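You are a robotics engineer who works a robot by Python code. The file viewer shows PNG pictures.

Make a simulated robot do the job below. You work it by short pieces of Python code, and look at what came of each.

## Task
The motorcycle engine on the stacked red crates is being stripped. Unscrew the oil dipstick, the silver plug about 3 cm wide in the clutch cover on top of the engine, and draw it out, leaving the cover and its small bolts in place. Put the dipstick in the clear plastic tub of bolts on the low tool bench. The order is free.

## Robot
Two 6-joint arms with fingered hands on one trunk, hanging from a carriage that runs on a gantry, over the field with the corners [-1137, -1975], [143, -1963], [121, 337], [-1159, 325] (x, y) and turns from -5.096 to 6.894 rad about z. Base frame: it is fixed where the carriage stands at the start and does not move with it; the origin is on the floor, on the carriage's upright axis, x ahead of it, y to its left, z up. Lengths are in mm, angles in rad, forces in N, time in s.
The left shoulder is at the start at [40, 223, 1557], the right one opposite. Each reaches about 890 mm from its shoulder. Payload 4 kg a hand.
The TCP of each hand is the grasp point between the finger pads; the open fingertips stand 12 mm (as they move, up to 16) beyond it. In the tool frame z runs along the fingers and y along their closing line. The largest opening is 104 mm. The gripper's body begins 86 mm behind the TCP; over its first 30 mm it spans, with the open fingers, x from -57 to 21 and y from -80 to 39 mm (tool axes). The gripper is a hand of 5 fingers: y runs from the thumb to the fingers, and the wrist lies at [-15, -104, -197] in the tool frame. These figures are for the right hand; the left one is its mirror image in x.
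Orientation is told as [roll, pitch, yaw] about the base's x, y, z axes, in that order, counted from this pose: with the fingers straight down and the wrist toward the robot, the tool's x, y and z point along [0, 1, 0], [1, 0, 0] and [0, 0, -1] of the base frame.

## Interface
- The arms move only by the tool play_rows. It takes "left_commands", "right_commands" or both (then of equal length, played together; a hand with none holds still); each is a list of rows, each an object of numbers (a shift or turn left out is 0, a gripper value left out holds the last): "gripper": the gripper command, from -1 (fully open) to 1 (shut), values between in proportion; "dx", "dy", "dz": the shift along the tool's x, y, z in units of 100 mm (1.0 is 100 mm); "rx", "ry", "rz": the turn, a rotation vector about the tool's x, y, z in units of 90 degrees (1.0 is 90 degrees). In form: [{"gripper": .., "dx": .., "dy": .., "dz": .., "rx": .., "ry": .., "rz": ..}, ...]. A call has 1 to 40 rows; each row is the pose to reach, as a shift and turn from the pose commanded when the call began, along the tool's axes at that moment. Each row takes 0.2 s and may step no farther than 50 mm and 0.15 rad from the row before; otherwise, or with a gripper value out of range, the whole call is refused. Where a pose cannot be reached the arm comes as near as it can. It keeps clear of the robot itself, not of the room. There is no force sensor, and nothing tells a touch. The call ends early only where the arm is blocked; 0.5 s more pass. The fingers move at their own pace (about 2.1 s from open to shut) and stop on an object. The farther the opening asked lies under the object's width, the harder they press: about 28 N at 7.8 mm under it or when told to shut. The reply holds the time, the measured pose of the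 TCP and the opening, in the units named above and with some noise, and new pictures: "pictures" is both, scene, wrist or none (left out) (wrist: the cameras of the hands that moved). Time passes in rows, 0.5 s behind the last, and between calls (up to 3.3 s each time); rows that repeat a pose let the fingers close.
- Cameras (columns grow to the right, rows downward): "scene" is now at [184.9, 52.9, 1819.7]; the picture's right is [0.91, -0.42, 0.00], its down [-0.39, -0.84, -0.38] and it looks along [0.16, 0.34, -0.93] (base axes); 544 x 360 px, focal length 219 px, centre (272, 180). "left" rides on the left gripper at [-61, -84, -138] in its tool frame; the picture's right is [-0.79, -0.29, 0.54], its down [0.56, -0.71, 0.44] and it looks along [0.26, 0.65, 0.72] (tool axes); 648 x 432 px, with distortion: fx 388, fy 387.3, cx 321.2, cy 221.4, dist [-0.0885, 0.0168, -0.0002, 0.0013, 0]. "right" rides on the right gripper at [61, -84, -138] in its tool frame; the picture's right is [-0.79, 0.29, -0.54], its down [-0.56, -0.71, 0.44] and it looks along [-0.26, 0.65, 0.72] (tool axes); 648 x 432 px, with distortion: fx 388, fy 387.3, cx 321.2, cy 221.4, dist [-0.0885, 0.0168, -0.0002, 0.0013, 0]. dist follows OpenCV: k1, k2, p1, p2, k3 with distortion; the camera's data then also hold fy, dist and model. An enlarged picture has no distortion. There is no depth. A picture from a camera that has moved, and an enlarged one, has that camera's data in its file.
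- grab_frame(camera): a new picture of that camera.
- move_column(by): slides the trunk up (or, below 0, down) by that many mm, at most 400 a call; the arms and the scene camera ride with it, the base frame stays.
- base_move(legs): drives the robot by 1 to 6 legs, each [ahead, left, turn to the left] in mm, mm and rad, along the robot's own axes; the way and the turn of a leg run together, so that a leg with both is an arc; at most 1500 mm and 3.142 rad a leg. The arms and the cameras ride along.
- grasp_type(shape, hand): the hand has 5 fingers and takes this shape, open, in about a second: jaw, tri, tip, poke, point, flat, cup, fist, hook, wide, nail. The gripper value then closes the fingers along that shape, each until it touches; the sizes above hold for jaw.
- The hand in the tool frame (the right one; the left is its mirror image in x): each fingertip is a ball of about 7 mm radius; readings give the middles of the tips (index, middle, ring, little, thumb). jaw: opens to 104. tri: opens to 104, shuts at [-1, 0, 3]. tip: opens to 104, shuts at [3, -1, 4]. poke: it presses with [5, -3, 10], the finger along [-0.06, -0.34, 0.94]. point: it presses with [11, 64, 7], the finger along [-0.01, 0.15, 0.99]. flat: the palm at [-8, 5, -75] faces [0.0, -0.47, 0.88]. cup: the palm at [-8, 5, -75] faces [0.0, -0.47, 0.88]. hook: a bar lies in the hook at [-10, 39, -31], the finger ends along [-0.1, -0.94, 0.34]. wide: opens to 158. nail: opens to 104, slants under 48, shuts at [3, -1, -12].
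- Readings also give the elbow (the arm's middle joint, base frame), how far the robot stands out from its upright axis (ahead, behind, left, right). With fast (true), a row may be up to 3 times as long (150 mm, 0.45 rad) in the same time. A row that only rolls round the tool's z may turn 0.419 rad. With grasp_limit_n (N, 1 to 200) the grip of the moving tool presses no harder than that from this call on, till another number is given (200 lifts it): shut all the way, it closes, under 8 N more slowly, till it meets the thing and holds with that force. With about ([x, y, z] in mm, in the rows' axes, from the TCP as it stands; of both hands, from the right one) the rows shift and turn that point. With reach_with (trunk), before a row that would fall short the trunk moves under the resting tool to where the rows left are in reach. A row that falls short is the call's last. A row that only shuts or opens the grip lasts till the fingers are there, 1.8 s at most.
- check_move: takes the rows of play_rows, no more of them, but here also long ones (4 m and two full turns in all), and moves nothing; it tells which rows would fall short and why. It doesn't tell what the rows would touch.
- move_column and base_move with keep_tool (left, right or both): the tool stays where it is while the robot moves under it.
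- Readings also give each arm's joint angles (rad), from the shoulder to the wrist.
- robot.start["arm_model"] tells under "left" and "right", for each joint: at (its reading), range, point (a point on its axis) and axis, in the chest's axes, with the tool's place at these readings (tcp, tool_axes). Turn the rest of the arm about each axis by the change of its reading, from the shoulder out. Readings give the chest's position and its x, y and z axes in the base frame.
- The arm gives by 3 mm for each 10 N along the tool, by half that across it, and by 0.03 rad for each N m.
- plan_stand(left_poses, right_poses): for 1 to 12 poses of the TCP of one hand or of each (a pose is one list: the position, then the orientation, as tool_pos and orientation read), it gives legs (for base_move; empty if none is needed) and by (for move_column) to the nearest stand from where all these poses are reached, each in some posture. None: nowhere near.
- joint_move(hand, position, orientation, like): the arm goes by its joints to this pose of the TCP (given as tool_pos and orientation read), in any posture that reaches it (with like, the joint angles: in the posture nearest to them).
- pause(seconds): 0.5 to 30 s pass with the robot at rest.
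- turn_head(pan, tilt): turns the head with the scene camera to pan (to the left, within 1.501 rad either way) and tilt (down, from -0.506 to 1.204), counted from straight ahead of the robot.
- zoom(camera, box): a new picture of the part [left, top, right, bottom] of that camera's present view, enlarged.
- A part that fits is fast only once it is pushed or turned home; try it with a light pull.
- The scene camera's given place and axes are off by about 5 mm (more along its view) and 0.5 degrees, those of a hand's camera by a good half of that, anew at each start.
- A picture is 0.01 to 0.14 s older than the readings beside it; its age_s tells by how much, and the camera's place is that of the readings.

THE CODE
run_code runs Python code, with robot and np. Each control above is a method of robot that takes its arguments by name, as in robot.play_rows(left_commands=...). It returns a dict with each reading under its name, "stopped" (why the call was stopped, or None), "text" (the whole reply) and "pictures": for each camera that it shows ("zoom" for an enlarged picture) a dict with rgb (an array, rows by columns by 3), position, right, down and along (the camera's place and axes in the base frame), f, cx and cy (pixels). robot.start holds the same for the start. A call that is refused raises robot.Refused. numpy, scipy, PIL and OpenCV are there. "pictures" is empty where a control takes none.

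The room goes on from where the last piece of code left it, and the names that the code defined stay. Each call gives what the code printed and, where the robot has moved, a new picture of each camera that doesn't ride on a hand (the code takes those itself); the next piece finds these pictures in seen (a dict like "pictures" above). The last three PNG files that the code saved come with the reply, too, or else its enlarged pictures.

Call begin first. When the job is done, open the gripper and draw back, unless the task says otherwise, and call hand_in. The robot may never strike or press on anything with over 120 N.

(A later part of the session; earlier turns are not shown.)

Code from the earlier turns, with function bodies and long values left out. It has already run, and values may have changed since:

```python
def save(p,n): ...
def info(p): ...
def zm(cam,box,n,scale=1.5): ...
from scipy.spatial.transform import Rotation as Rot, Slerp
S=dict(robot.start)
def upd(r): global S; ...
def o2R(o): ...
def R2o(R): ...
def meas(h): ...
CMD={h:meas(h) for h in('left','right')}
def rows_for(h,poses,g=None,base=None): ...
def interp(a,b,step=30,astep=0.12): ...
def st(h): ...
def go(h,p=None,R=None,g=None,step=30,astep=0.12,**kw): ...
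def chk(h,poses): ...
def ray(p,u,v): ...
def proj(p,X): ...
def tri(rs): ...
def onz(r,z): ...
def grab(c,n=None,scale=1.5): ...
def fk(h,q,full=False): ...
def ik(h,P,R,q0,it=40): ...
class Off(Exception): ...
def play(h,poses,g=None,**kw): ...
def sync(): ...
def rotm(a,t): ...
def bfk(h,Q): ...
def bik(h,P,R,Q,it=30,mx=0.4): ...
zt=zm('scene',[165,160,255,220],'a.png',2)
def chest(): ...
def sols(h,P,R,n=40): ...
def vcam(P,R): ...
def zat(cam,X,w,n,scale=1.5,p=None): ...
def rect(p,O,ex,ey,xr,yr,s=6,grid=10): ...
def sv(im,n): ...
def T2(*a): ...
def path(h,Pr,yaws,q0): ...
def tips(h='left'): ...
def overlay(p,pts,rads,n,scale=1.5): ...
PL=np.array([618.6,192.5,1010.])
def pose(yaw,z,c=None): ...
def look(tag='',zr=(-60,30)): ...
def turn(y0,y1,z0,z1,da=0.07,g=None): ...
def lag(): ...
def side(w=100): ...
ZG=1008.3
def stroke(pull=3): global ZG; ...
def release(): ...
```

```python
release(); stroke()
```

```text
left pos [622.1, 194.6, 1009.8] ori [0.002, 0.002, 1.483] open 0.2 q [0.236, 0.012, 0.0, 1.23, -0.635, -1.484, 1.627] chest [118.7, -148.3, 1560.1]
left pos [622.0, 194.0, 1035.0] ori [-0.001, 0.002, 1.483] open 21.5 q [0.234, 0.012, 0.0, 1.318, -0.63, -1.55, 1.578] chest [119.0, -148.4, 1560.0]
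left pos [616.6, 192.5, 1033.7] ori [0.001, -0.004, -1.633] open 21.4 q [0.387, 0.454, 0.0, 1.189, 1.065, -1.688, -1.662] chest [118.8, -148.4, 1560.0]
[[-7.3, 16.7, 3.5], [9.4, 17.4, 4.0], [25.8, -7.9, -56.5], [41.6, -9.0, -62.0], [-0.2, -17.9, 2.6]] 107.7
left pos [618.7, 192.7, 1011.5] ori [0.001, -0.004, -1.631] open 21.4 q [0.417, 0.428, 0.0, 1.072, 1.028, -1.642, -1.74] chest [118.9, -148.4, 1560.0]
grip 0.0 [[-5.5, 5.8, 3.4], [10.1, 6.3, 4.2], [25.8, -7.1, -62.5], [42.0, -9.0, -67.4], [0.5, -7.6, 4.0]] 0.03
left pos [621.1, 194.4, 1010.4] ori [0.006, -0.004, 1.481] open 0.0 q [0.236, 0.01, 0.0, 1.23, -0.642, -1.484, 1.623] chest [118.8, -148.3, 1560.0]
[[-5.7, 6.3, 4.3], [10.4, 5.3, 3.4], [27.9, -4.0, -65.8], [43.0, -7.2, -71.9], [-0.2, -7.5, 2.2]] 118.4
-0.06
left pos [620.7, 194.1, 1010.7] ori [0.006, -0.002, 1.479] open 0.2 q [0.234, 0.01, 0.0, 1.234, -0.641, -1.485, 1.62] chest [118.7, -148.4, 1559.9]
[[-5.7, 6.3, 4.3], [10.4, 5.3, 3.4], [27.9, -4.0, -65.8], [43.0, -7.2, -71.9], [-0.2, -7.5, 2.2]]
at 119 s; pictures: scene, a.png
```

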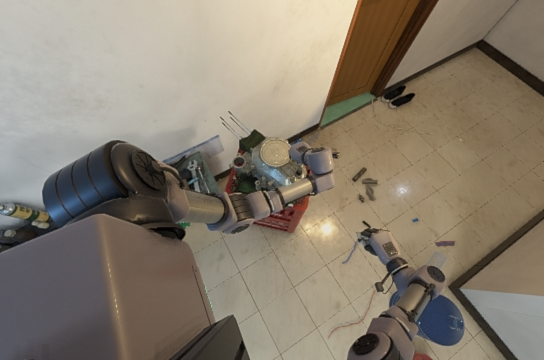

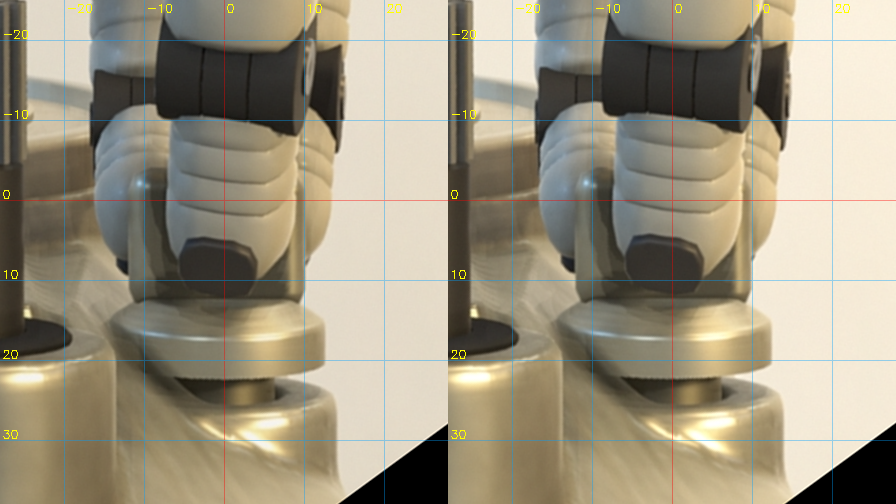

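```python
release(); stroke(4)
```

```text
left pos [620.9, 194.1, 1010.4] ori [0.006, -0.004, 1.479] open 0.3 q [0.236, 0.01, 0.0, 1.23, -0.642, -1.482, 1.621] chest [118.6, -148.4, 1560.1]
left pos [621.0, 193.1, 1035.6] ori [0.006, -0.002, 1.479] open 22.1 q [0.23, 0.01, 0.0, 1.319, -0.637, -1.55, 1.573] chest [118.9, -148.4, 1560.0]
left pos [617.1, 192.4, 1037.2] ori [-0.005, -0.001, -1.631] open 22.0 q [0.391, 0.454, 0.0, 1.187, 1.063, -1.695, -1.655] chest [118.8, -148.4, 1560.0]
[[-6.8, 16.7, 4.2], [10.0, 17.0, 3.8], [26.5, -7.4, -55.1], [42.0, -8.2, -62.3], [0.6, -18.0, 2.1]] 127.9
left pos [617.3, 193.5, 1010.9] ori [-0.003, -0.002, -1.633] open 22.0 q [0.419, 0.428, 0.0, 1.068, 1.026, -1.646, -1.738] chest [118.9, -148.4, 1560.0]
grip 2.0 [[-5.4, 7.0, 2.9], [10.0, 6.1, 3.1], [26.3, -6.2, -62.9], [41.2, -9.0, -67.0], [-0.5, -7.5, 2.3]] -0.06
left pos [621.1, 195.2, 1011.3] ori [0.003, -0.002, 1.479] open 1.9 q [0.236, 0.01, 0.0, 1.234, -0.639, -1.487, 1.621] chest [118.8, -148.1, 1560.0]
[[-5.4, 7.0, 2.9], [10.4, 4.9, 2.9], [26.5, -5.0, -66.2], [42.9, -7.3, -69.0], [-0.1, -9.3, 1.7]] 138.8
-0.13
left pos [620.9, 194.2, 1012.0] ori [0.003, 0.001, 1.482] open 1.7 q [0.234, 0.012, 0.0, 1.239, -0.637, -1.491, 1.62] chest [118.9, -148.4, 1559.9]
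[[-5.7, 6.6, 3.8], [10.4, 4.9, 2.9], [26.5, -5.0, -66.2], [42.9, -7.3, -69.0], [-0.8, -9.6, 1.9]]
at 140 s; pictures: scene, a.png
```

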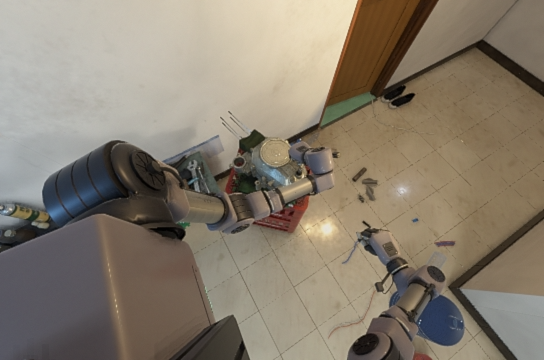

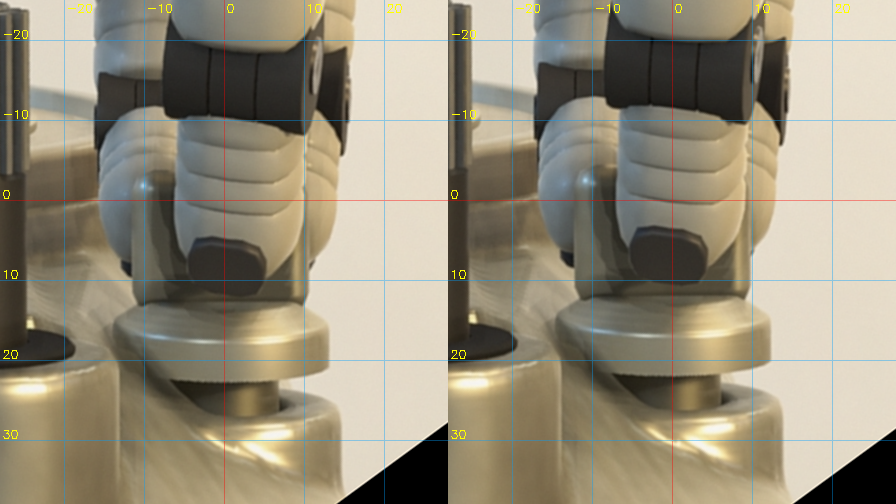

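```python
release(); stroke(4)
```

```text
left pos [620.3, 193.7, 1012.7] ori [0.004, -0.001, 1.479] open 1.7 q [0.236, 0.01, 0.0, 1.234, -0.639, -1.487, 1.621] chest [118.7, -148.3, 1560.2]
left pos [621.1, 194.0, 1036.7] ori [0.004, 0.0, 1.477] open 19.2 q [0.232, 0.01, 0.0, 1.321, -0.635, -1.553, 1.571] chest [118.8, -148.4, 1560.0]
left pos [617.1, 193.4, 1037.5] ori [-0.004, 0.001, -1.634] open 19.1 q [0.387, 0.456, 0.0, 1.194, 1.063, -1.695, -1.655] chest [118.9, -148.4, 1560.0]
[[-6.6, 16.0, 3.9], [9.6, 16.3, 4.0], [26.2, -7.1, -55.7], [41.3, -9.3, -61.4], [0.9, -18.5, 3.1]] 148.2
left pos [617.5, 192.4, 1011.9] ori [-0.005, -0.001, -1.63] open 19.1 q [0.415, 0.428, 0.0, 1.08, 1.026, -1.648, -1.728] chest [118.9, -148.5, 1560.0]
grip 0.6 [[-6.5, 7.1, 4.2], [10.1, 6.4, 2.7], [27.3, -5.8, -63.3], [42.5, -8.2, -68.2], [-0.5, -7.5, 2.0]] -0.04
left pos [621.0, 192.4, 1013.5] ori [0.0, 0.004, 1.478] open 0.5 q [0.234, 0.012, 0.0, 1.243, -0.634, -1.491, 1.616] chest [118.9, -148.3, 1560.0]
[[-6.5, 7.1, 4.2], [10.1, 6.4, 2.7], [27.5, -4.0, -65.9], [42.8, -7.3, -69.1], [-0.5, -7.5, 2.0]] 158.6
-0.04
left pos [620.8, 193.9, 1013.2] ori [0.002, 0.006, 1.476] open 0.3 q [0.232, 0.012, 0.0, 1.248, -0.632, -1.492, 1.613] chest [118.9, -148.5, 1559.9]
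[[-6.5, 7.1, 4.2], [10.1, 6.4, 2.7], [27.5, -4.0, -65.9], [42.8, -7.3, -69.1], [-0.5, -7.5, 2.0]]
at 159 s; pictures: scene, a.png
```

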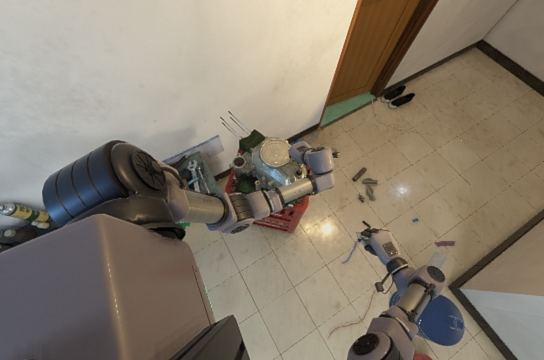

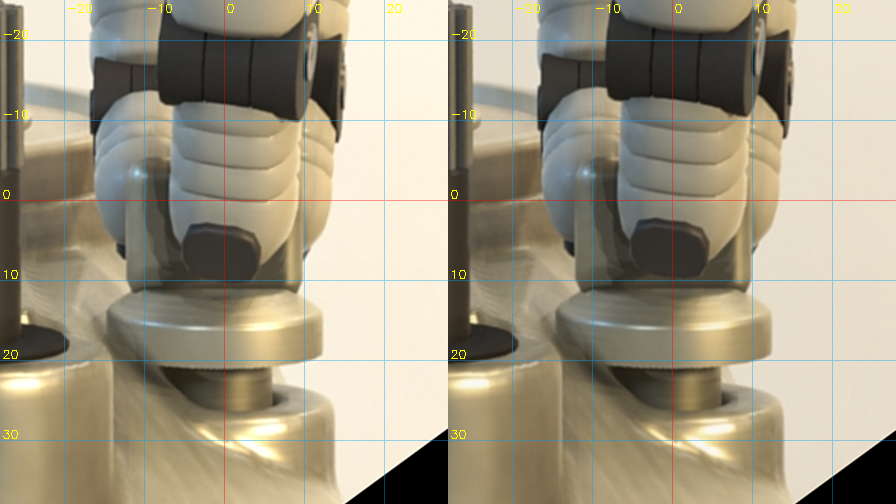

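```python
release(); stroke(4)
```

```text
left pos [621.0, 194.0, 1012.7] ori [0.003, 0.003, 1.478] open 0.3 q [0.232, 0.012, 0.0, 1.244, -0.634, -1.489, 1.614] chest [118.9, -148.5, 1560.1]
left pos [621.3, 192.8, 1037.2] ori [0.003, 0.003, 1.478] open 20.0 q [0.232, 0.012, 0.0, 1.326, -0.63, -1.555, 1.567] chest [118.9, -148.4, 1560.0]
left pos [617.4, 193.1, 1036.2] ori [-0.004, 0.001, -1.63] open 20.0 q [0.386, 0.456, 0.0, 1.199, 1.065, -1.695, -1.648] chest [118.8, -148.4, 1560.0]
[[-7.2, 16.8, 3.6], [10.4, 15.8, 2.7], [25.6, -6.7, -55.7], [42.1, -9.5, -62.0], [0.3, -16.7, 2.6]] 167.9
left pos [617.8, 192.7, 1011.9] ori [-0.003, -0.001, -1.632] open 20.0 q [0.415, 0.429, 0.0, 1.082, 1.028, -1.649, -1.73] chest [118.9, -148.4, 1560.0]
grip 0.0 [[-5.7, 7.5, 3.5], [9.9, 6.2, 4.3], [26.5, -7.4, -62.7], [41.8, -9.4, -66.8], [0.5, -8.4, 2.0]] -0.08
left pos [620.6, 194.2, 1013.0] ori [-0.003, -0.002, 1.477] open 0.0 q [0.23, 0.01, 0.0, 1.246, -0.641, -1.485, 1.616] chest [119.0, -148.4, 1560.0]
[[-5.7, 7.5, 3.5], [9.9, 4.5, 3.7], [27.5, -4.6, -65.6], [43.0, -6.5, -71.0], [-0.9, -9.0, 2.2]] 178.4
-0.19
left pos [620.8, 194.5, 1017.0] ori [0.001, -0.003, 1.484] open 0.0 q [0.234, 0.009, 0.0, 1.251, -0.642, -1.499, 1.616] chest [118.9, -148.4, 1560.0]
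[[-5.7, 7.5, 3.5], [9.9, 4.5, 3.7], [27.5, -4.6, -65.6], [43.0, -6.5, -71.0], [-0.9, -9.0, 2.2]]
at 179 s; pictures: scene, a.png
```

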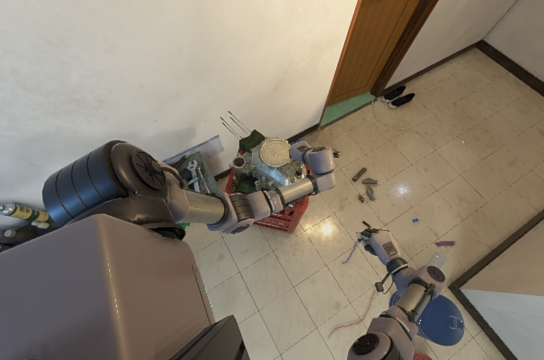

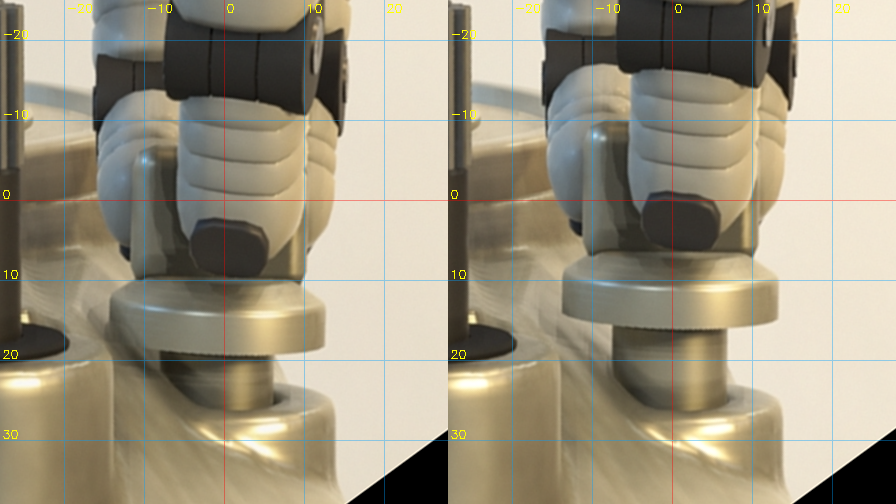

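```python
def side2(n='a.png',zr=(-130,40),w=190):
    b=zat('right',PL+[-3,0,-(zr[0]+zr[1])/2],w,None)
    sv(rect(b,[PL[0]+0.5,PL[1],1007.2],[1,0,0],[0,0,-1],(-60,60),zr,s=5),n);return b
go('left',*pose(1.48,1045),step=3);print(S['left_fingertips'])
E1=side2(zr=(-70,40),w=130)
chk('left',[pose(1.48,z) for z in (1080,1120,1160,1200)])
```

```text
left pos [620.7, 193.6, 1046.3] ori [0.001, -0.003, 1.484] open 0.0 q [0.232, 0.009, 0.0, 1.349, -0.641, -1.576, 1.56] chest [118.9, -148.4, 1560.0]
[[-5.7, 7.5, 3.5], [10.4, 6.4, 4.2], [27.5, -4.6, -65.6], [43.0, -6.5, -71.0], [-0.3, -8.1, 2.2]]
every row is in reach
left fingertips at the last pose, as now bent (base frame): [[628.0, 200.0, 1197.0], [612.0, 200.0, 1197.0], [594.0, 191.0, 1267.0], [578.0, 191.0, 1272.0], [621.0, 186.0, 1199.0]]
at 182 s; pictures: scene, a.png
```

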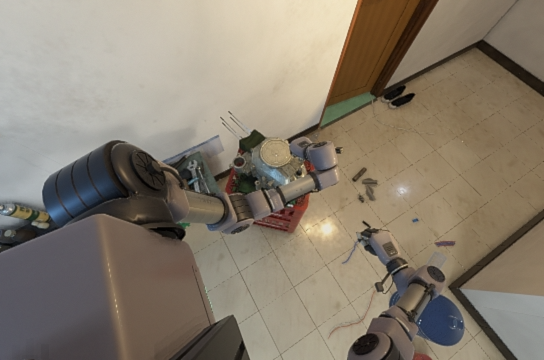

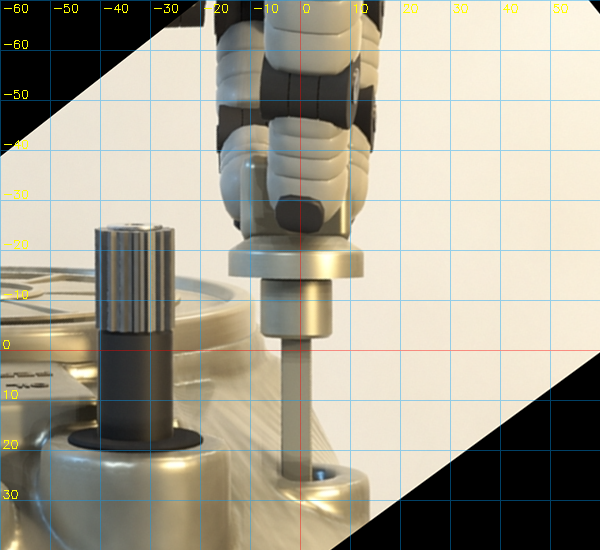

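```python
go('left',*pose(1.48,1125),step=6);print(S['left_fingertips'])
E2=side2()
```

```text
left pos [620.8, 193.5, 1125.3] ori [0.001, -0.003, 1.482] open 0.0 q [0.269, 0.012, 0.0, 1.56, -0.653, -1.772, 1.41] chest [118.9, -148.4, 1560.0]
[[-5.7, 7.5, 3.5], [10.4, 6.4, 4.2], [27.5, -4.6, -65.6], [43.0, -6.5, -71.0], [-0.3, -8.1, 2.2]]
at 185 s; pictures: scene, a.png
```

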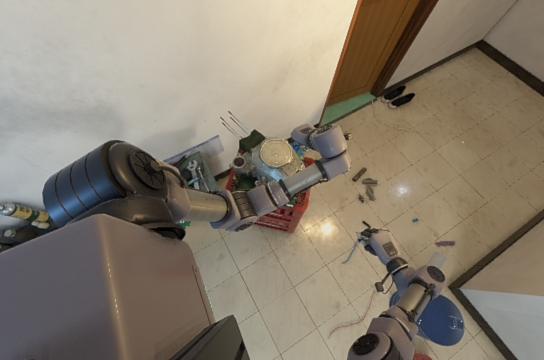

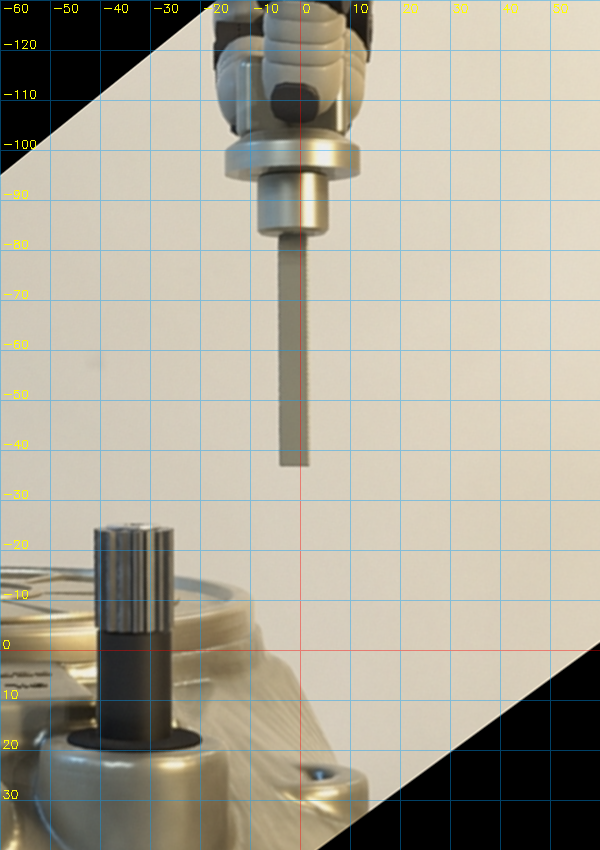

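```python
go('left',*pose(1.48,1150),step=10)
go('left',[600,200,1160],o2R([0,0,0]),astep=0.1)
go('right',[560,-230,1030],o2R([0,-0.4,1.1]))
upd(robot.move_column(by=50)); sync()
x,y,hd=S['robot x, y, heading']
def leg(tx,ty):
    x,y,hd=S['robot x, y, heading'];d=np.array([tx-x,ty-y])
    return [float(d[0]*np.cos(hd)+d[1]*np.sin(hd)),float(-d[0]*np.sin(hd)+d[1]*np.cos(hd)),0]
r=upd(robot.base_move(legs=[leg(-470,-60),[0,0,0.45-hd]])); sync(); print(S['robot x, y, heading']); st('left'); st('right');print(S['left_fingertips'])
r=upd(robot.turn_head(pan=0.9,tilt=1.1))
```

```text
left pos [622.4, 193.8, 1151.5] ori [-0.001, -0.003, 1.484] open 0.0 q [0.293, 0.014, 0.0, 1.609, -0.661, -1.831, 1.363] chest [119.0, -148.4, 1560.0]
left pos [600.2, 200.6, 1160.7] ori [-0.002, 0.004, 0.002] open 0.0 q [-0.093, 0.539, 0.0, 2.094, 0.358, -1.319, 0.351] chest [118.9, -148.5, 1560.0]
right pos [559.2, -228.6, 1030.8] ori [-0.002, -0.397, 1.099] open 0.0 q [0.026, -0.14, 0.0, 1.655, 0.843, -1.304, -1.278] chest [119.1, -148.4, 1560.0]
[-473.0, -56.6, 0.452]
left pos [-236.0, 486.2, 1211.0] ori [-0.003, 0.002, 0.535] open 0.0 q [-0.093, 0.538, 0.0, 2.094, 0.356, -1.319, 0.353] chest [-473.4, -56.4, 1608.0]
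right pos [-52.5, 96.4, 1079.4] ori [-0.001, -0.397, 1.634] open 0.0 q [0.028, -0.138, 0.0, 1.653, 0.845, -1.307, -1.279] chest [-473.4, -56.4, 1608.0]
[[-6.6, 6.0, 4.0], [10.4, 6.4, 4.2], [27.5, -4.6, -65.6], [43.0, -6.5, -71.0], [-0.1, -8.3, 3.2]]
at 198 s; pictures: scene
```

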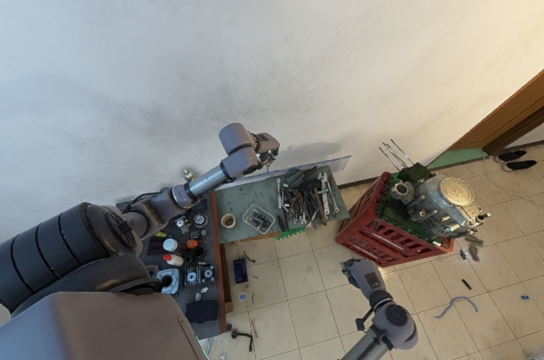

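```python
F1=zm('scene',[214,190,304,250],'a.png',2)
F2=zm('scene',[110,160,290,340],'b.png',2)
F3=grab('right','c.png')
```

```text
{'position': [-315.4, 76.1, 1877.2], 'right': [0.9759, -0.2184, 0.0], 'down': [-0.1945, -0.8692, -0.4546], 'along': [0.0993, 0.4437, -0.8907], 'f': 1314.7, 'cx': 350.0, 'cy': -60.0, 'age_s': 0.031}
{'position': [-315.4, 76.1, 1877.2], 'right': [0.9759, -0.2184, 0.0], 'down': [-0.1945, -0.8692, -0.4546], 'along': [0.0993, 0.4437, -0.8907], 'f': 438.2, 'cx': 416.0, 'cy': 40.0, 'age_s': 0.031}
at 198 s; pictures: a.png, b.png, c.png
```

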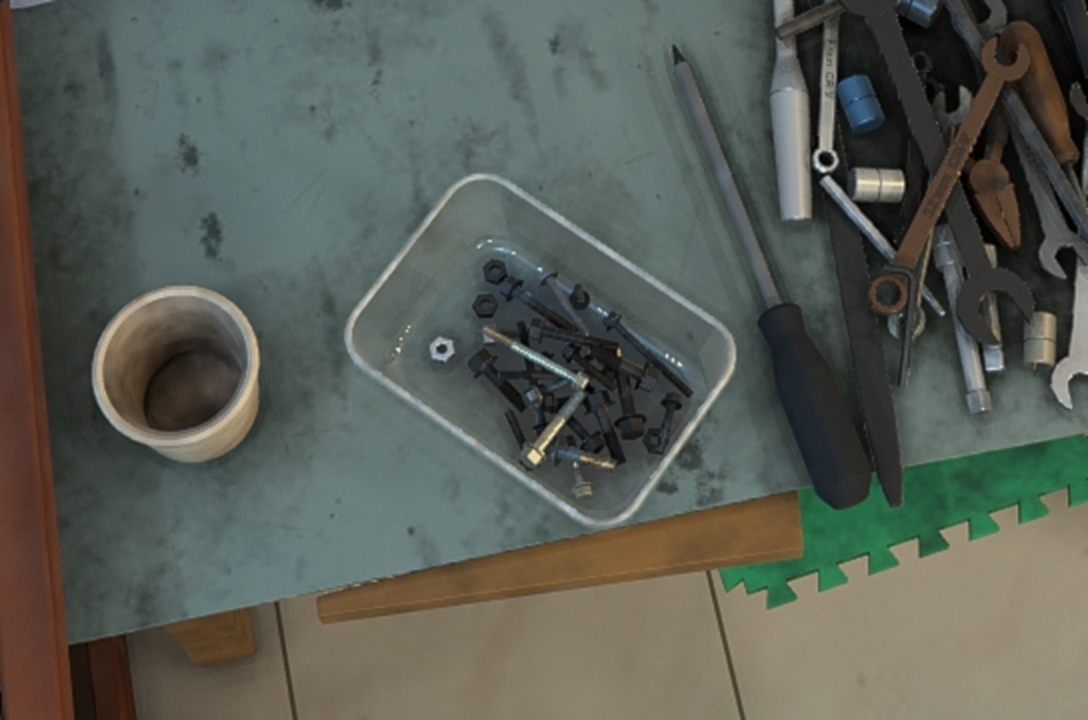

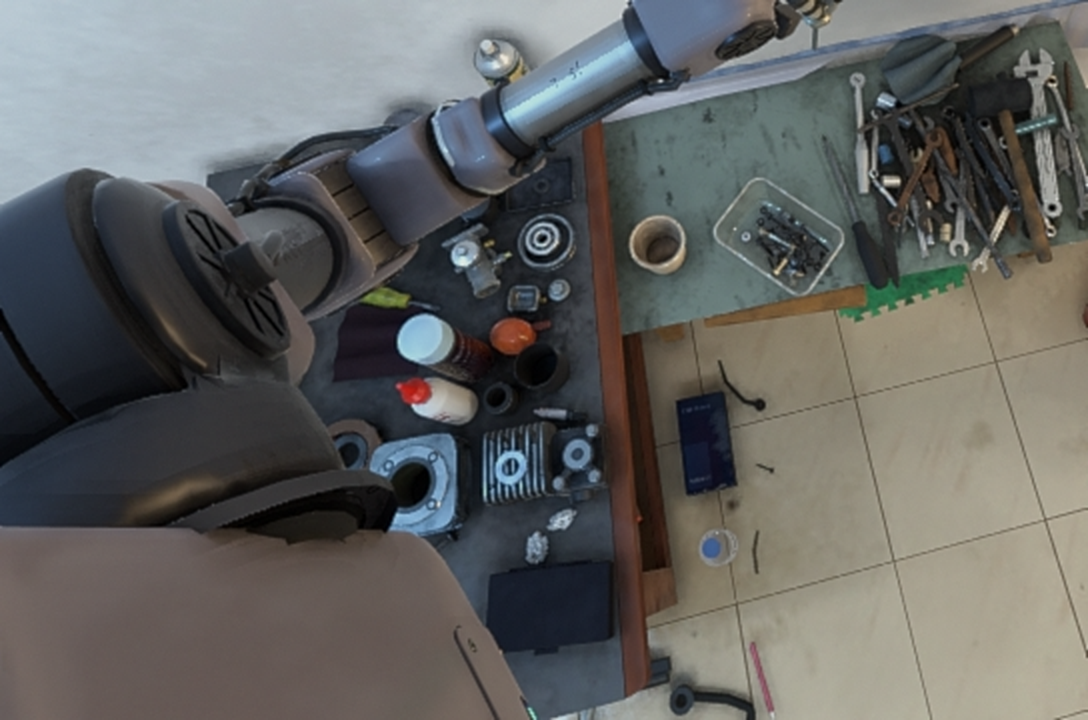

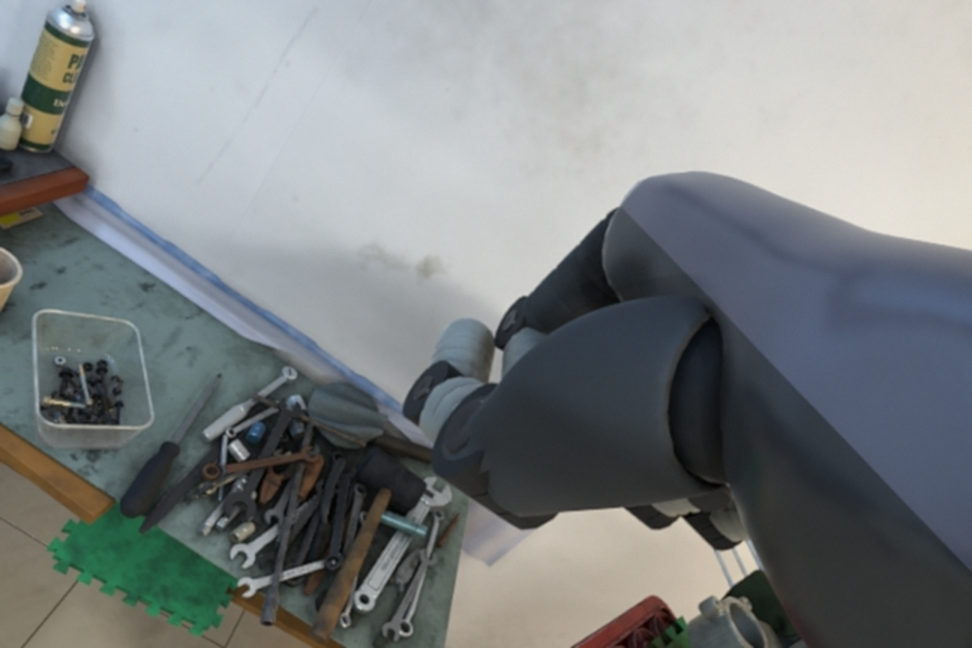

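```python
F4=zm('right',[0,170,160,310],'a.png',2)
print('nut',tri([ray(F1,441/2,349/2),ray(F3,60/1.5,360/1.5),ray(zt,479/2,394/2)]))
print('corners')
for a,b in[((480,175),(37,313)),((735,355),(150,427)),((605,526),(42,420)),((347,335),(37,313)),((480,175),(133,322))]:
    print(tri([ray(F1,a[0]/2,a[1]/2),ray(F3,b[0]/1.5,b[1]/1.5)]))
print('table corner',tri([ray(F2,598/2,125/2),ray(F3,84/1.5,172/1.5)]))
print('can top',tri([ray(F2,487/2,47/2),ray(F3,80/1.5,3/1.5)]))
```

```text
{'position': [-105.0, -36.4, 1174.2], 'right': [0.7834, 0.1058, 0.6124], 'down': [0.5876, -0.4473, -0.6743], 'along': [0.2025, 0.8881, -0.4126], 'f': 1129.1, 'cx': 1053.5, 'cy': 159.5, 'age_s': 0.023}
nut (array([-358.285,  501.329,  546.327]), [0.51, 3.11, 2.65])
corners
(array([-357.584,  523.195,  619.907]), [51.98, 51.98])
(array([-211.548,  451.087,  595.65 ]), [2.45, 2.45])
(array([-293.837,  380.483,  598.024]), [1.01, 1.01])
(array([-402.412,  504.191,  590.336]), [0.29, 0.29])
(array([-320.289,  569.084,  604.623]), [0.87, 0.87])
table corner (array([-533.351,  695.445,  655.983]), [13.51, 13.51])
can top (array([-641.413,  744.646,  842.551]), [3.6, 3.6])
at 198 s; pictures: a.png
```

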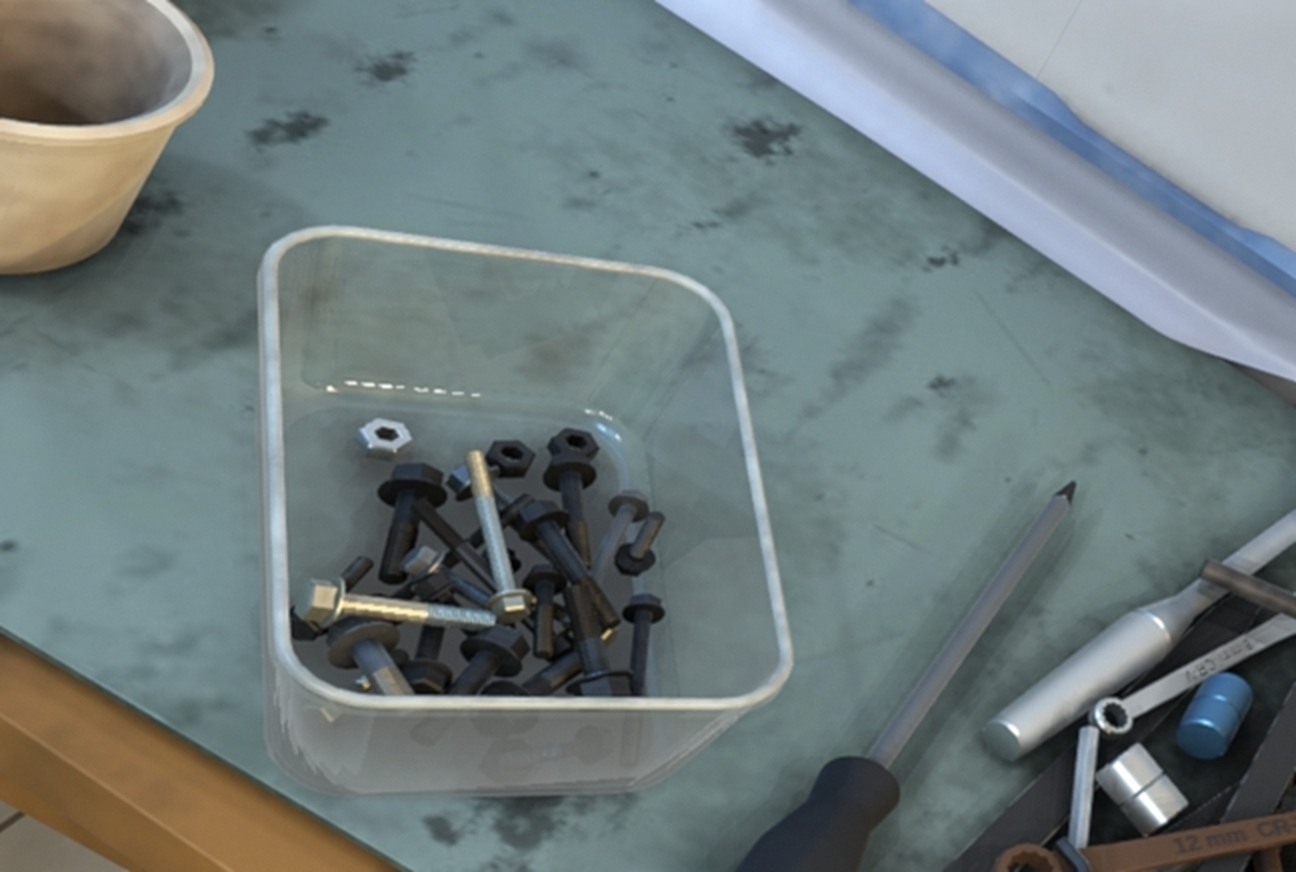

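```python
TC=np.array([-307,476,0.]);U=np.array([np.cos(2.30),np.sin(2.30),0])
RB=o2R([0,-0.7,2.30]);print(RB[:,2])
PB=TC-5*U+[0,0,608]
def Rz(a): return Rot.from_euler('z',a).as_matrix()
for hd in(1.3,1.6,1.9):
  for rel in([450,330,-600],[500,330,-600],[450,330,-700],[500,330,-680],[450,260,-650]):
    C=PB-Rz(hd)@np.array(rel)
    o=[]
    for dz in(0,150):
        q,ok=bik('left',np.array([rel],float)+[0,0,dz],(Rz(-hd)@RB)[None],np.array([[0,0.2,0,1.6,-0.3,-0.8,0.5]]),40)
        _,_,pts,_=bfk('left',q);o.append((bool(ok[0]),q[0].round(2).tolist(),(C+Rz(hd)@pts[0,3]).round().tolist()))
    print(hd,rel,C.round(),o)
```

```text
[-0.429  0.48  -0.765]
1.3 [450, 330, -600] [-106.  -50. 1208.] [(True, [-0.0, -0.08, 0.0, 0.87, -1.83, -1.04, 2.25], [-275.0, 69.0, 865.0]), (True, [-0.16, -0.18, 0.0, 1.54, -1.61, -0.98, 1.65], [-258.0, 9.0, 869.0])]
1.3 [500, 330, -600] [-119.  -98. 1208.] [(True, [0.17, -0.08, 0.0, 0.67, -1.83, -1.06, 2.29], [-275.0, 77.0, 875.0]), (True, [-0.01, -0.16, 0.0, 1.39, -1.58, -1.01, 1.65], [-264.0, 11.0, 868.0])]
1.3 [450, 330, -700] [-106.  -50. 1308.] [(False, [0.56, -0.04, 0.0, 0.03, -2.11, -1.31, 3.0], [-242.0, 245.0, 1032.0]), (True, [-0.08, -0.11, 0.0, 1.14, -1.75, -1.01, 2.04], [-274.0, 40.0, 965.0])]
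1.3 [500, 330, -680] [-119.  -98. 1288.] [(False, [0.62, -0.04, 0.0, 0.03, -2.09, -1.27, 2.95], [-251.0, 212.0, 1025.0]), (True, [0.04, -0.11, 0.0, 1.07, -1.7, -1.02, 1.97], [-275.0, 33.0, 948.0])]
1.3 [450, 260, -650] [-174.  -31. 1258.] [(True, [0.22, -0.17, 0.0, 0.33, -1.98, -1.23, 2.56], [-295.0, 152.0, 934.0]), (True, [-0.13, -0.29, 0.0, 1.3, -1.84, -1.04, 1.89], [-287.0, 30.0, 927.0])]
1.6 [450, 330, -600] [  39.   32. 1208.] [(True, [-0.14, 0.02, 0.0, 1.04, -1.99, -0.75, 2.33], [-192.0, 49.0, 863.0]), (True, [-0.28, -0.06, 0.0, 1.66, -1.52, -0.68, 1.6], [-160.0, -1.0, 870.0])]
1.6 [500, 330, -600] [  41.  -18. 1208.] [(True, [0.01, 0.02, 0.0, 0.88, -2.0, -0.75, 2.34], [-191.0, 50.0, 864.0]), (True, [-0.14, -0.06, 0.0, 1.54, -1.49, -0.69, 1.57], [-161.0, -1.0, 864.0])]
1.6 [450, 330, -700] [  39.   32. 1308.] [(False, [0.25, 0.05, 0.0, 0.12, -2.36, -1.03, 2.92], [-204.0, 179.0, 982.0]), (True, [-0.21, 0.0, 0.0, 1.27, -1.83, -0.71, 2.09], [-184.0, 23.0, 965.0])]
1.6 [500, 330, -680] [  41.  -18. 1288.] [(False, [1.17, 0.04, 0.0, 0.03, -2.51, -1.79, 3.0], [-207.0, 344.0, 1183.0]), (True, [-0.09, -0.01, 0.0, 1.23, -1.75, -0.69, 1.98], [-180.0, 14.0, 943.0])]
1.6 [450, 260, -650] [ -31.   30. 1258.] [(True, [0.01, -0.08, 0.0, 0.67, -2.2, -0.93, 2.54], [-227.0, 97.0, 915.0]), (True, [-0.26, -0.19, 0.0, 1.45, -1.86, -0.71, 1.88], [-187.0, 8.0, 924.0])]
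1.9 [450, 330, -600] [ 154.  153. 1208.] [(True, [-0.21, 0.17, 0.0, 1.13, -2.27, -0.5, 2.62], [-113.0, 60.0, 870.0]), (True, [-0.37, 0.11, 0.0, 1.72, -1.41, -0.41, 1.61], [-76.0, 17.0, 878.0])]
1.9 [500, 330, -600] [ 170.  106. 1208.] [(True, [-0.07, 0.16, 0.0, 1.0, -2.29, -0.48, 2.62], [-109.0, 59.0, 867.0]), (True, [-0.22, 0.09, 0.0, 1.61, -1.34, -0.4, 1.51], [-67.0, 18.0, 867.0])]
1.9 [450, 330, -700] [ 154.  153. 1308.] [(False, [0.15, 0.15, 0.0, 0.3, -2.71, -0.87, 3.0], [-145.0, 179.0, 976.0]), (True, [-0.29, 0.17, 0.0, 1.34, -2.02, -0.44, 2.34], [-104.0, 36.0, 974.0])]
1.9 [500, 330, -680] [ 170.  106. 1288.] [(False, [0.23, 0.15, 0.0, 0.3, -2.69, -0.8, 3.0], [-137.0, 156.0, 964.0]), (True, [-0.17, 0.15, 0.0, 1.31, -1.89, -0.4, 2.17], [-93.0, 28.0, 948.0])]
1.9 [450, 260, -650] [  88.  130. 1258.] [(True, [-0.1, 0.04, 0.0, 0.85, -2.49, -0.66, 2.73], [-147.0, 89.0, 913.0]), (True, [-0.34, -0.03, 0.0, 1.55, -1.89, -0.41, 1.97], [-98.0, 19.0, 924.0])]
at 198 s; pictures: none, as the robot has not moved
```

```python
RB=o2R([0.75,0,0.73]);print(RB[:,2],RB[:,0])
PB=TC-6*U+[0,0,604]
for hd in(0.8,1.1,1.3):
  for rel in([420,330,-600],[400,380,-650],[380,330,-700],[450,380,-580],[350,350,-680]):
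    C=PB-Rz(hd)@np.array(rel)
    o=[]
    for dz in(0,150):
        q,ok=bik('left',np.array([rel],float)+[0,0,dz],(Rz(-hd)@RB)[None],np.array([[0,0.2,0,1.6,-0.3,-0.8,0.5]]),40)
        _,_,pts,_=bfk('left',q);o.append((bool(ok[0]),q[0].round(2).tolist(),(C+Rz(hd)@pts[0,3]).round().tolist()))
    print(hd,rel,C.round(),o)
```

```text
[-0.455  0.508 -0.732] [-0.488  0.545  0.682]
0.8 [420, 330, -600] [-359.  -60. 1204.] [(True, [-0.16, -0.09, 0.0, 1.32, -1.16, -0.63, 0.43], [-488.0, 85.0, 861.0]), (True, [-0.2, -0.22, 0.0, 1.88, -0.82, -0.92, -0.22], [-463.0, 47.0, 868.0])]
0.8 [400, 380, -650] [-309.  -80. 1254.] [(True, [-0.16, 0.05, 0.0, 1.12, -1.29, -0.52, 0.73], [-470.0, 100.0, 910.0]), (True, [-0.27, -0.02, 0.0, 1.78, -0.76, -0.83, -0.02], [-480.0, 56.0, 914.0])]
0.8 [380, 330, -700] [-331.  -31. 1304.] [(True, [-0.12, -0.0, 0.0, 0.88, -1.68, -0.53, 1.13], [-469.0, 145.0, 959.0]), (True, [-0.31, -0.13, 0.0, 1.62, -1.03, -0.69, 0.19], [-483.0, 66.0, 970.0])]
0.8 [450, 380, -580] [-344. -116. 1184.] [(True, [-0.09, 0.01, 0.0, 1.33, -0.95, -0.65, 0.28], [-480.0, 70.0, 839.0]), (True, [-0.1, -0.04, 0.0, 1.88, -0.65, -1.04, -0.23], [-469.0, 57.0, 839.0])]
0.8 [350, 350, -680] [-296.  -23. 1284.] [(True, [-0.24, 0.02, 0.0, 1.07, -1.55, -0.51, 1.0], [-470.0, 128.0, 943.0]), (True, [-0.41, -0.1, 0.0, 1.77, -0.94, -0.71, 0.12], [-479.0, 60.0, 957.0])]
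1.1 [420, 330, -600] [-199.  -52. 1204.] [(True, [-0.24, -0.02, 0.0, 1.41, -0.91, -0.39, 0.07], [-397.0, 33.0, 863.0]), (True, [-0.28, -0.12, 0.0, 2.02, -0.46, -0.84, -0.58], [-372.0, 7.0, 867.0])]
1.1 [400, 380, -650] [-146.  -57. 1254.] [(True, [-0.23, 0.15, 0.0, 1.16, -1.36, -0.23, 0.72], [-395.0, 60.0, 916.0]), (True, [-0.36, 0.09, 0.0, 1.88, -0.43, -0.68, -0.34], [-396.0, 12.0, 923.0])]
1.1 [380, 330, -700] [-181.  -17. 1304.] [(True, [-0.2, 0.11, 0.0, 0.97, -2.0, -0.27, 1.34], [-413.0, 105.0, 963.0]), (True, [-0.39, -0.06, 0.0, 1.72, -0.69, -0.5, -0.22], [-389.0, 18.0, 975.0])]
1.1 [450, 380, -580] [-168. -102. 1184.] [(True, [-0.17, 0.08, 0.0, 1.44, -0.63, -0.45, -0.13], [-386.0, 21.0, 841.0]), (True, [-0.19, 0.09, 0.0, 2.0, -0.31, -0.94, -0.5], [-393.0, 17.0, 842.0])]
1.1 [350, 350, -680] [-150.    1. 1284.] [(True, [-0.31, 0.15, 0.0, 1.12, -1.83, -0.25, 1.21], [-410.0, 92.0, 951.0]), (True, [-0.49, -0.01, 0.0, 1.86, -0.61, -0.53, -0.24], [-390.0, 16.0, 966.0])]
1.3 [420, 330, -600] [ -97.  -21. 1204.] [(True, [-0.28, 0.01, 0.0, 1.51, -0.43, -0.32, -0.48], [-321.0, 15.0, 865.0]), (True, [-0.32, -0.01, 0.0, 2.09, -0.19, -0.83, -0.78], [-320.0, -2.0, 868.0])]
1.3 [400, 380, -650] [ -44.  -16. 1254.] [(True, [-0.26, 0.31, 0.0, 1.17, -1.97, -0.02, 1.35], [-363.0, 58.0, 929.0]), (True, [-0.41, 0.19, 0.0, 1.94, -0.15, -0.62, -0.58], [-341.0, -2.0, 932.0])]
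1.3 [380, 330, -700] [ -87.   17. 1304.] [(False, [-0.23, 0.0, 0.0, 1.16, -0.19, -0.04, -0.7], [-306.0, 67.0, 962.0]), (True, [-0.43, -0.0, 0.0, 1.81, -0.31, -0.46, -0.62], [-321.0, 4.0, 979.0])]
1.3 [450, 380, -580] [ -57.  -64. 1184.] [(True, [-0.21, 0.13, 0.0, 1.53, -0.21, -0.4, -0.59], [-315.0, 7.0, 844.0]), (True, [-0.25, 0.22, 0.0, 2.06, -0.06, -0.89, -0.66], [-348.0, 3.0, 851.0])]
1.3 [350, 350, -680] [ -59.   41. 1284.] [(False, [-0.34, 0.01, 0.0, 1.31, -0.12, -0.07, -0.77], [-291.0, 56.0, 950.0]), (True, [-0.53, 0.08, 0.0, 1.92, -0.28, -0.48, -0.57], [-329.0, 3.0, 973.0])]
at 198 s; pictures: none, as the robot has not moved
```

```python
HD=1.0;C=PB-Rz(HD)@np.array([450,380,-580.]);print(C)
x,y,hd=S['robot x, y, heading']
r=upd(robot.base_move(legs=[[0,0,HD-hd]]));
r=upd(robot.base_move(legs=[leg(C[0],C[1])])); sync(); print(S['robot x, y, heading']); st('left'); st('right')
c,_=chest()
tgt=np.array([PB[0],PB[1],c[2]-440])
pp=interp(CMD['left'],(tgt,RB),25,0.09)
rr=chk('left',pp)
if 'every row' in rr['text']:
    play('left',pp);st('left');print(S['left_fingertips'])
    upd(robot.move_column(by=-230)); sync(); st('left'); st('right')
r=upd(robot.turn_head(pan=0.45,tilt=1.1))
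G1=grab('right','a.png')
```

```text
[-226.379 -112.451 1184.   ]
[-228.3, -112.6, 1.002]
left pos [-310.6, 473.9, 1211.0] ori [-0.003, 0.004, 1.085] open 0.0 q [-0.093, 0.538, 0.0, 2.094, 0.356, -1.321, 0.351] chest [-228.7, -114.2, 1609.2]
right pos [49.2, 237.2, 1080.8] ori [-0.001, -0.397, 2.183] open 0.0 q [0.028, -0.136, 0.0, 1.653, 0.845, -1.307, -1.279] chest [-228.7, -114.2, 1609.2]
every row is in reach
left fingertips at the last pose, as now bent (base frame): [[-298.0, 474.0, 1162.0], [-306.0, 482.0, 1173.0], [-290.0, 450.0, 1236.0], [-297.0, 454.0, 1250.0], [-310.0, 467.0, 1166.0]]
left pos [-301.7, 471.2, 1168.2] ori [0.749, 0.002, 0.729] open 0.0 q [-0.161, 0.035, 0.0, 1.927, -0.445, -0.935, -0.403] chest [-228.3, -114.3, 1609.2]
[[-6.6, 6.0, 4.0], [9.7, 6.0, 4.3], [27.5, -4.6, -65.6], [43.0, -6.5, -71.0], [0.1, -7.9, 3.7]]
left pos [-301.7, 470.5, 939.1] ori [0.747, -0.003, 0.73] open 0.0 q [-0.161, 0.035, 0.0, 1.923, -0.445, -0.932, -0.4] chest [-227.7, -113.8, 1380.6]
right pos [50.3, 236.0, 850.0] ori [0.0, -0.397, 2.183] open 0.0 q [0.028, -0.136, 0.0, 1.648, 0.848, -1.304, -1.283] chest [-227.7, -113.8, 1380.6]
at 209 s; pictures: scene, a.png
```

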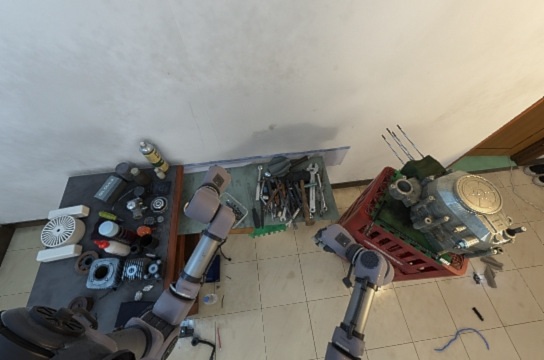

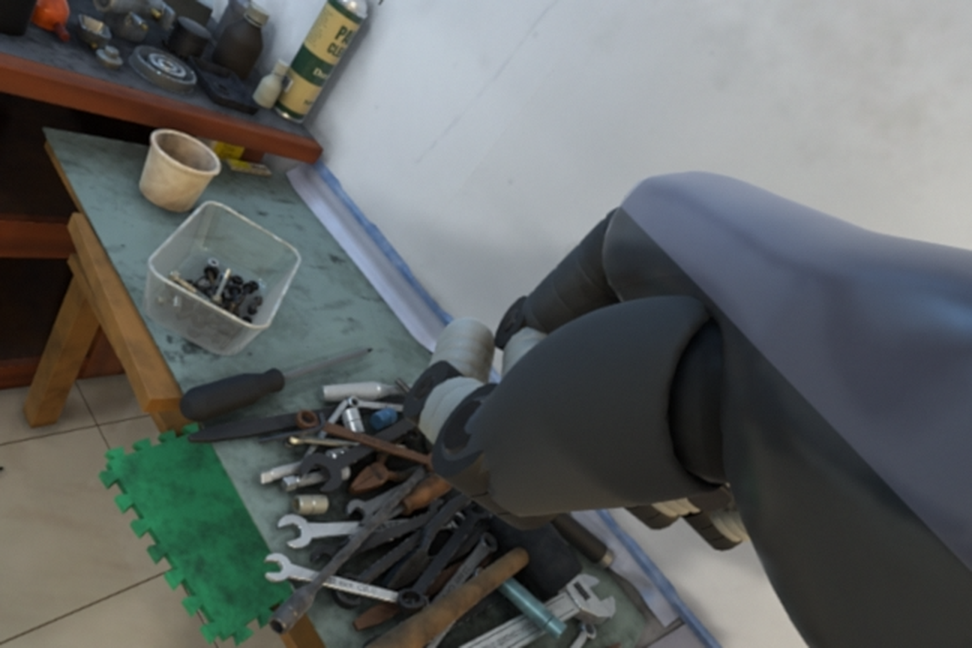

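```python
upd(robot.move_column(by=-190)); sync(); st('left'); st('right')
G2=grab('right','a.png');G3=grab('left','b.png')
def tipw():
    P,R=meas('left');return P+R@np.array([1.8,-0.5,78])
print(tipw(),proj(G2,tipw())*1.5,proj(G3,tipw())*1.5,proj(G3,[TC[0],TC[1],545])*1.5)
```

```text
left pos [-302.9, 470.8, 749.8] ori [0.747, -0.003, 0.73] open 0.0 q [-0.159, 0.035, 0.0, 1.925, -0.443, -0.935, -0.401] chest [-227.8, -114.5, 1189.9]
right pos [51.7, 237.5, 661.2] ori [-0.001, -0.397, 2.183] open 0.0 q [0.028, -0.136, 0.0, 1.653, 0.846, -1.307, -1.279] chest [-227.8, -114.5, 1189.9]
[-339.37   511.054  693.791] [[387.637   4.555]] [[588.706 513.743]] [[914.274 395.711]]
at 212 s; pictures: scene, a.png, b.png
```

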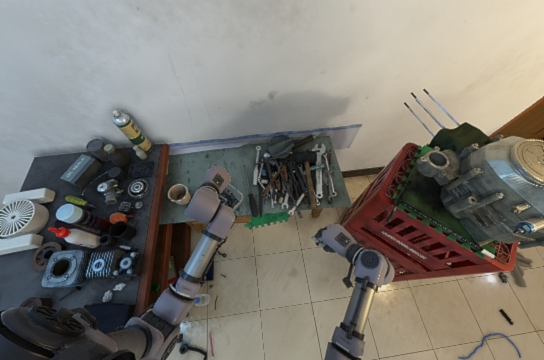

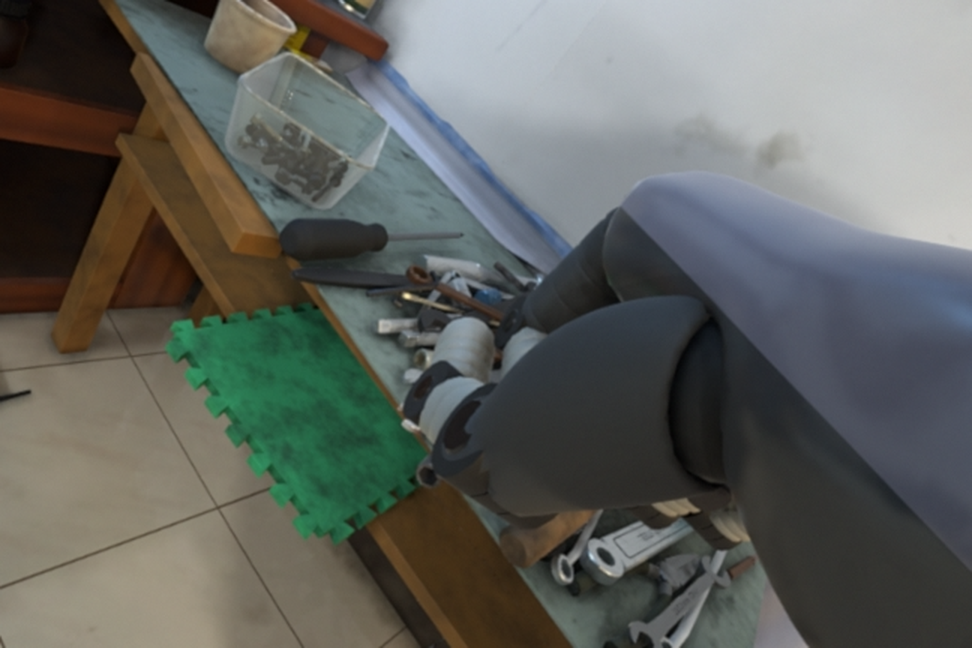

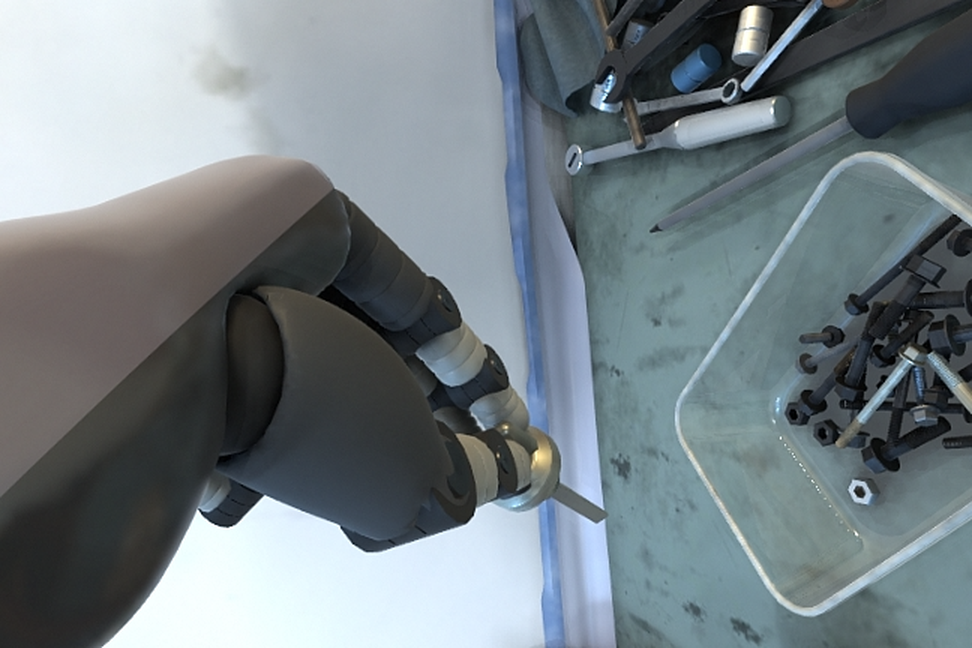

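```python
print('nut',T2((G3,862,491),(G1,211,272)),tri([ray(G3,862/1.5,491/1.5),ray(F4,385/2,435/2)]))
print('driver tip',T2((G3,650,232),(G1,372,350),(G2,464,235)))
print([onz(ray(G3,u/1.5,v/1.5),597) for u,v in[(678,420),(810,613),(868,155)]])
print([onz(ray(G1,u/1.5,v/1.5),597) for u,v in[(211,203),(299,258),(263,327),(150,265)]])
go('right',[60,230,700],o2R([0,-0.55,2.3]))
go('left',[PB[0],PB[1],665],RB,step=12)
G4=zat('right',[TC[0],TC[1],600],190,'a.png');G5=grab('left','b.png')
print(tipw())
```

```text
nut (array([-360.255,  515.323,  527.472]), [2.01, 2.01]) (array([-355.166,  503.93 ,  545.294]), [0.98, 0.98])
driver tip (array([-199.051,  641.395,  553.547]), [0.33, 0.77, 0.49])
[array([-319.111,  574.51 ,  597.   ]), array([-397.182,  494.419,  597.   ]), array([-211.061,  451.761,  597.   ])]
[array([-397.935,  499.55 ,  597.   ]), array([-312.43 ,  572.177,  597.   ]), array([-212.946,  460.517,  597.   ]), array([-295.374,  384.726,  597.   ])]
right pos [60.4, 229.9, 698.4] ori [0.001, -0.546, 2.302] open 0.0 q [0.063, -0.01, 0.0, 1.672, 1.136, -1.389, -1.314] chest [-227.7, -114.6, 1189.8]
left pos [-302.7, 472.3, 663.6] ori [0.754, 0.005, 0.731] open 0.0 q [-0.166, 0.038, 0.0, 1.627, -0.595, -0.674, -0.194] chest [-227.9, -114.5, 1189.8]
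[-339.803  512.511  607.977]
at 216 s; pictures: scene, a.png, b.png
```

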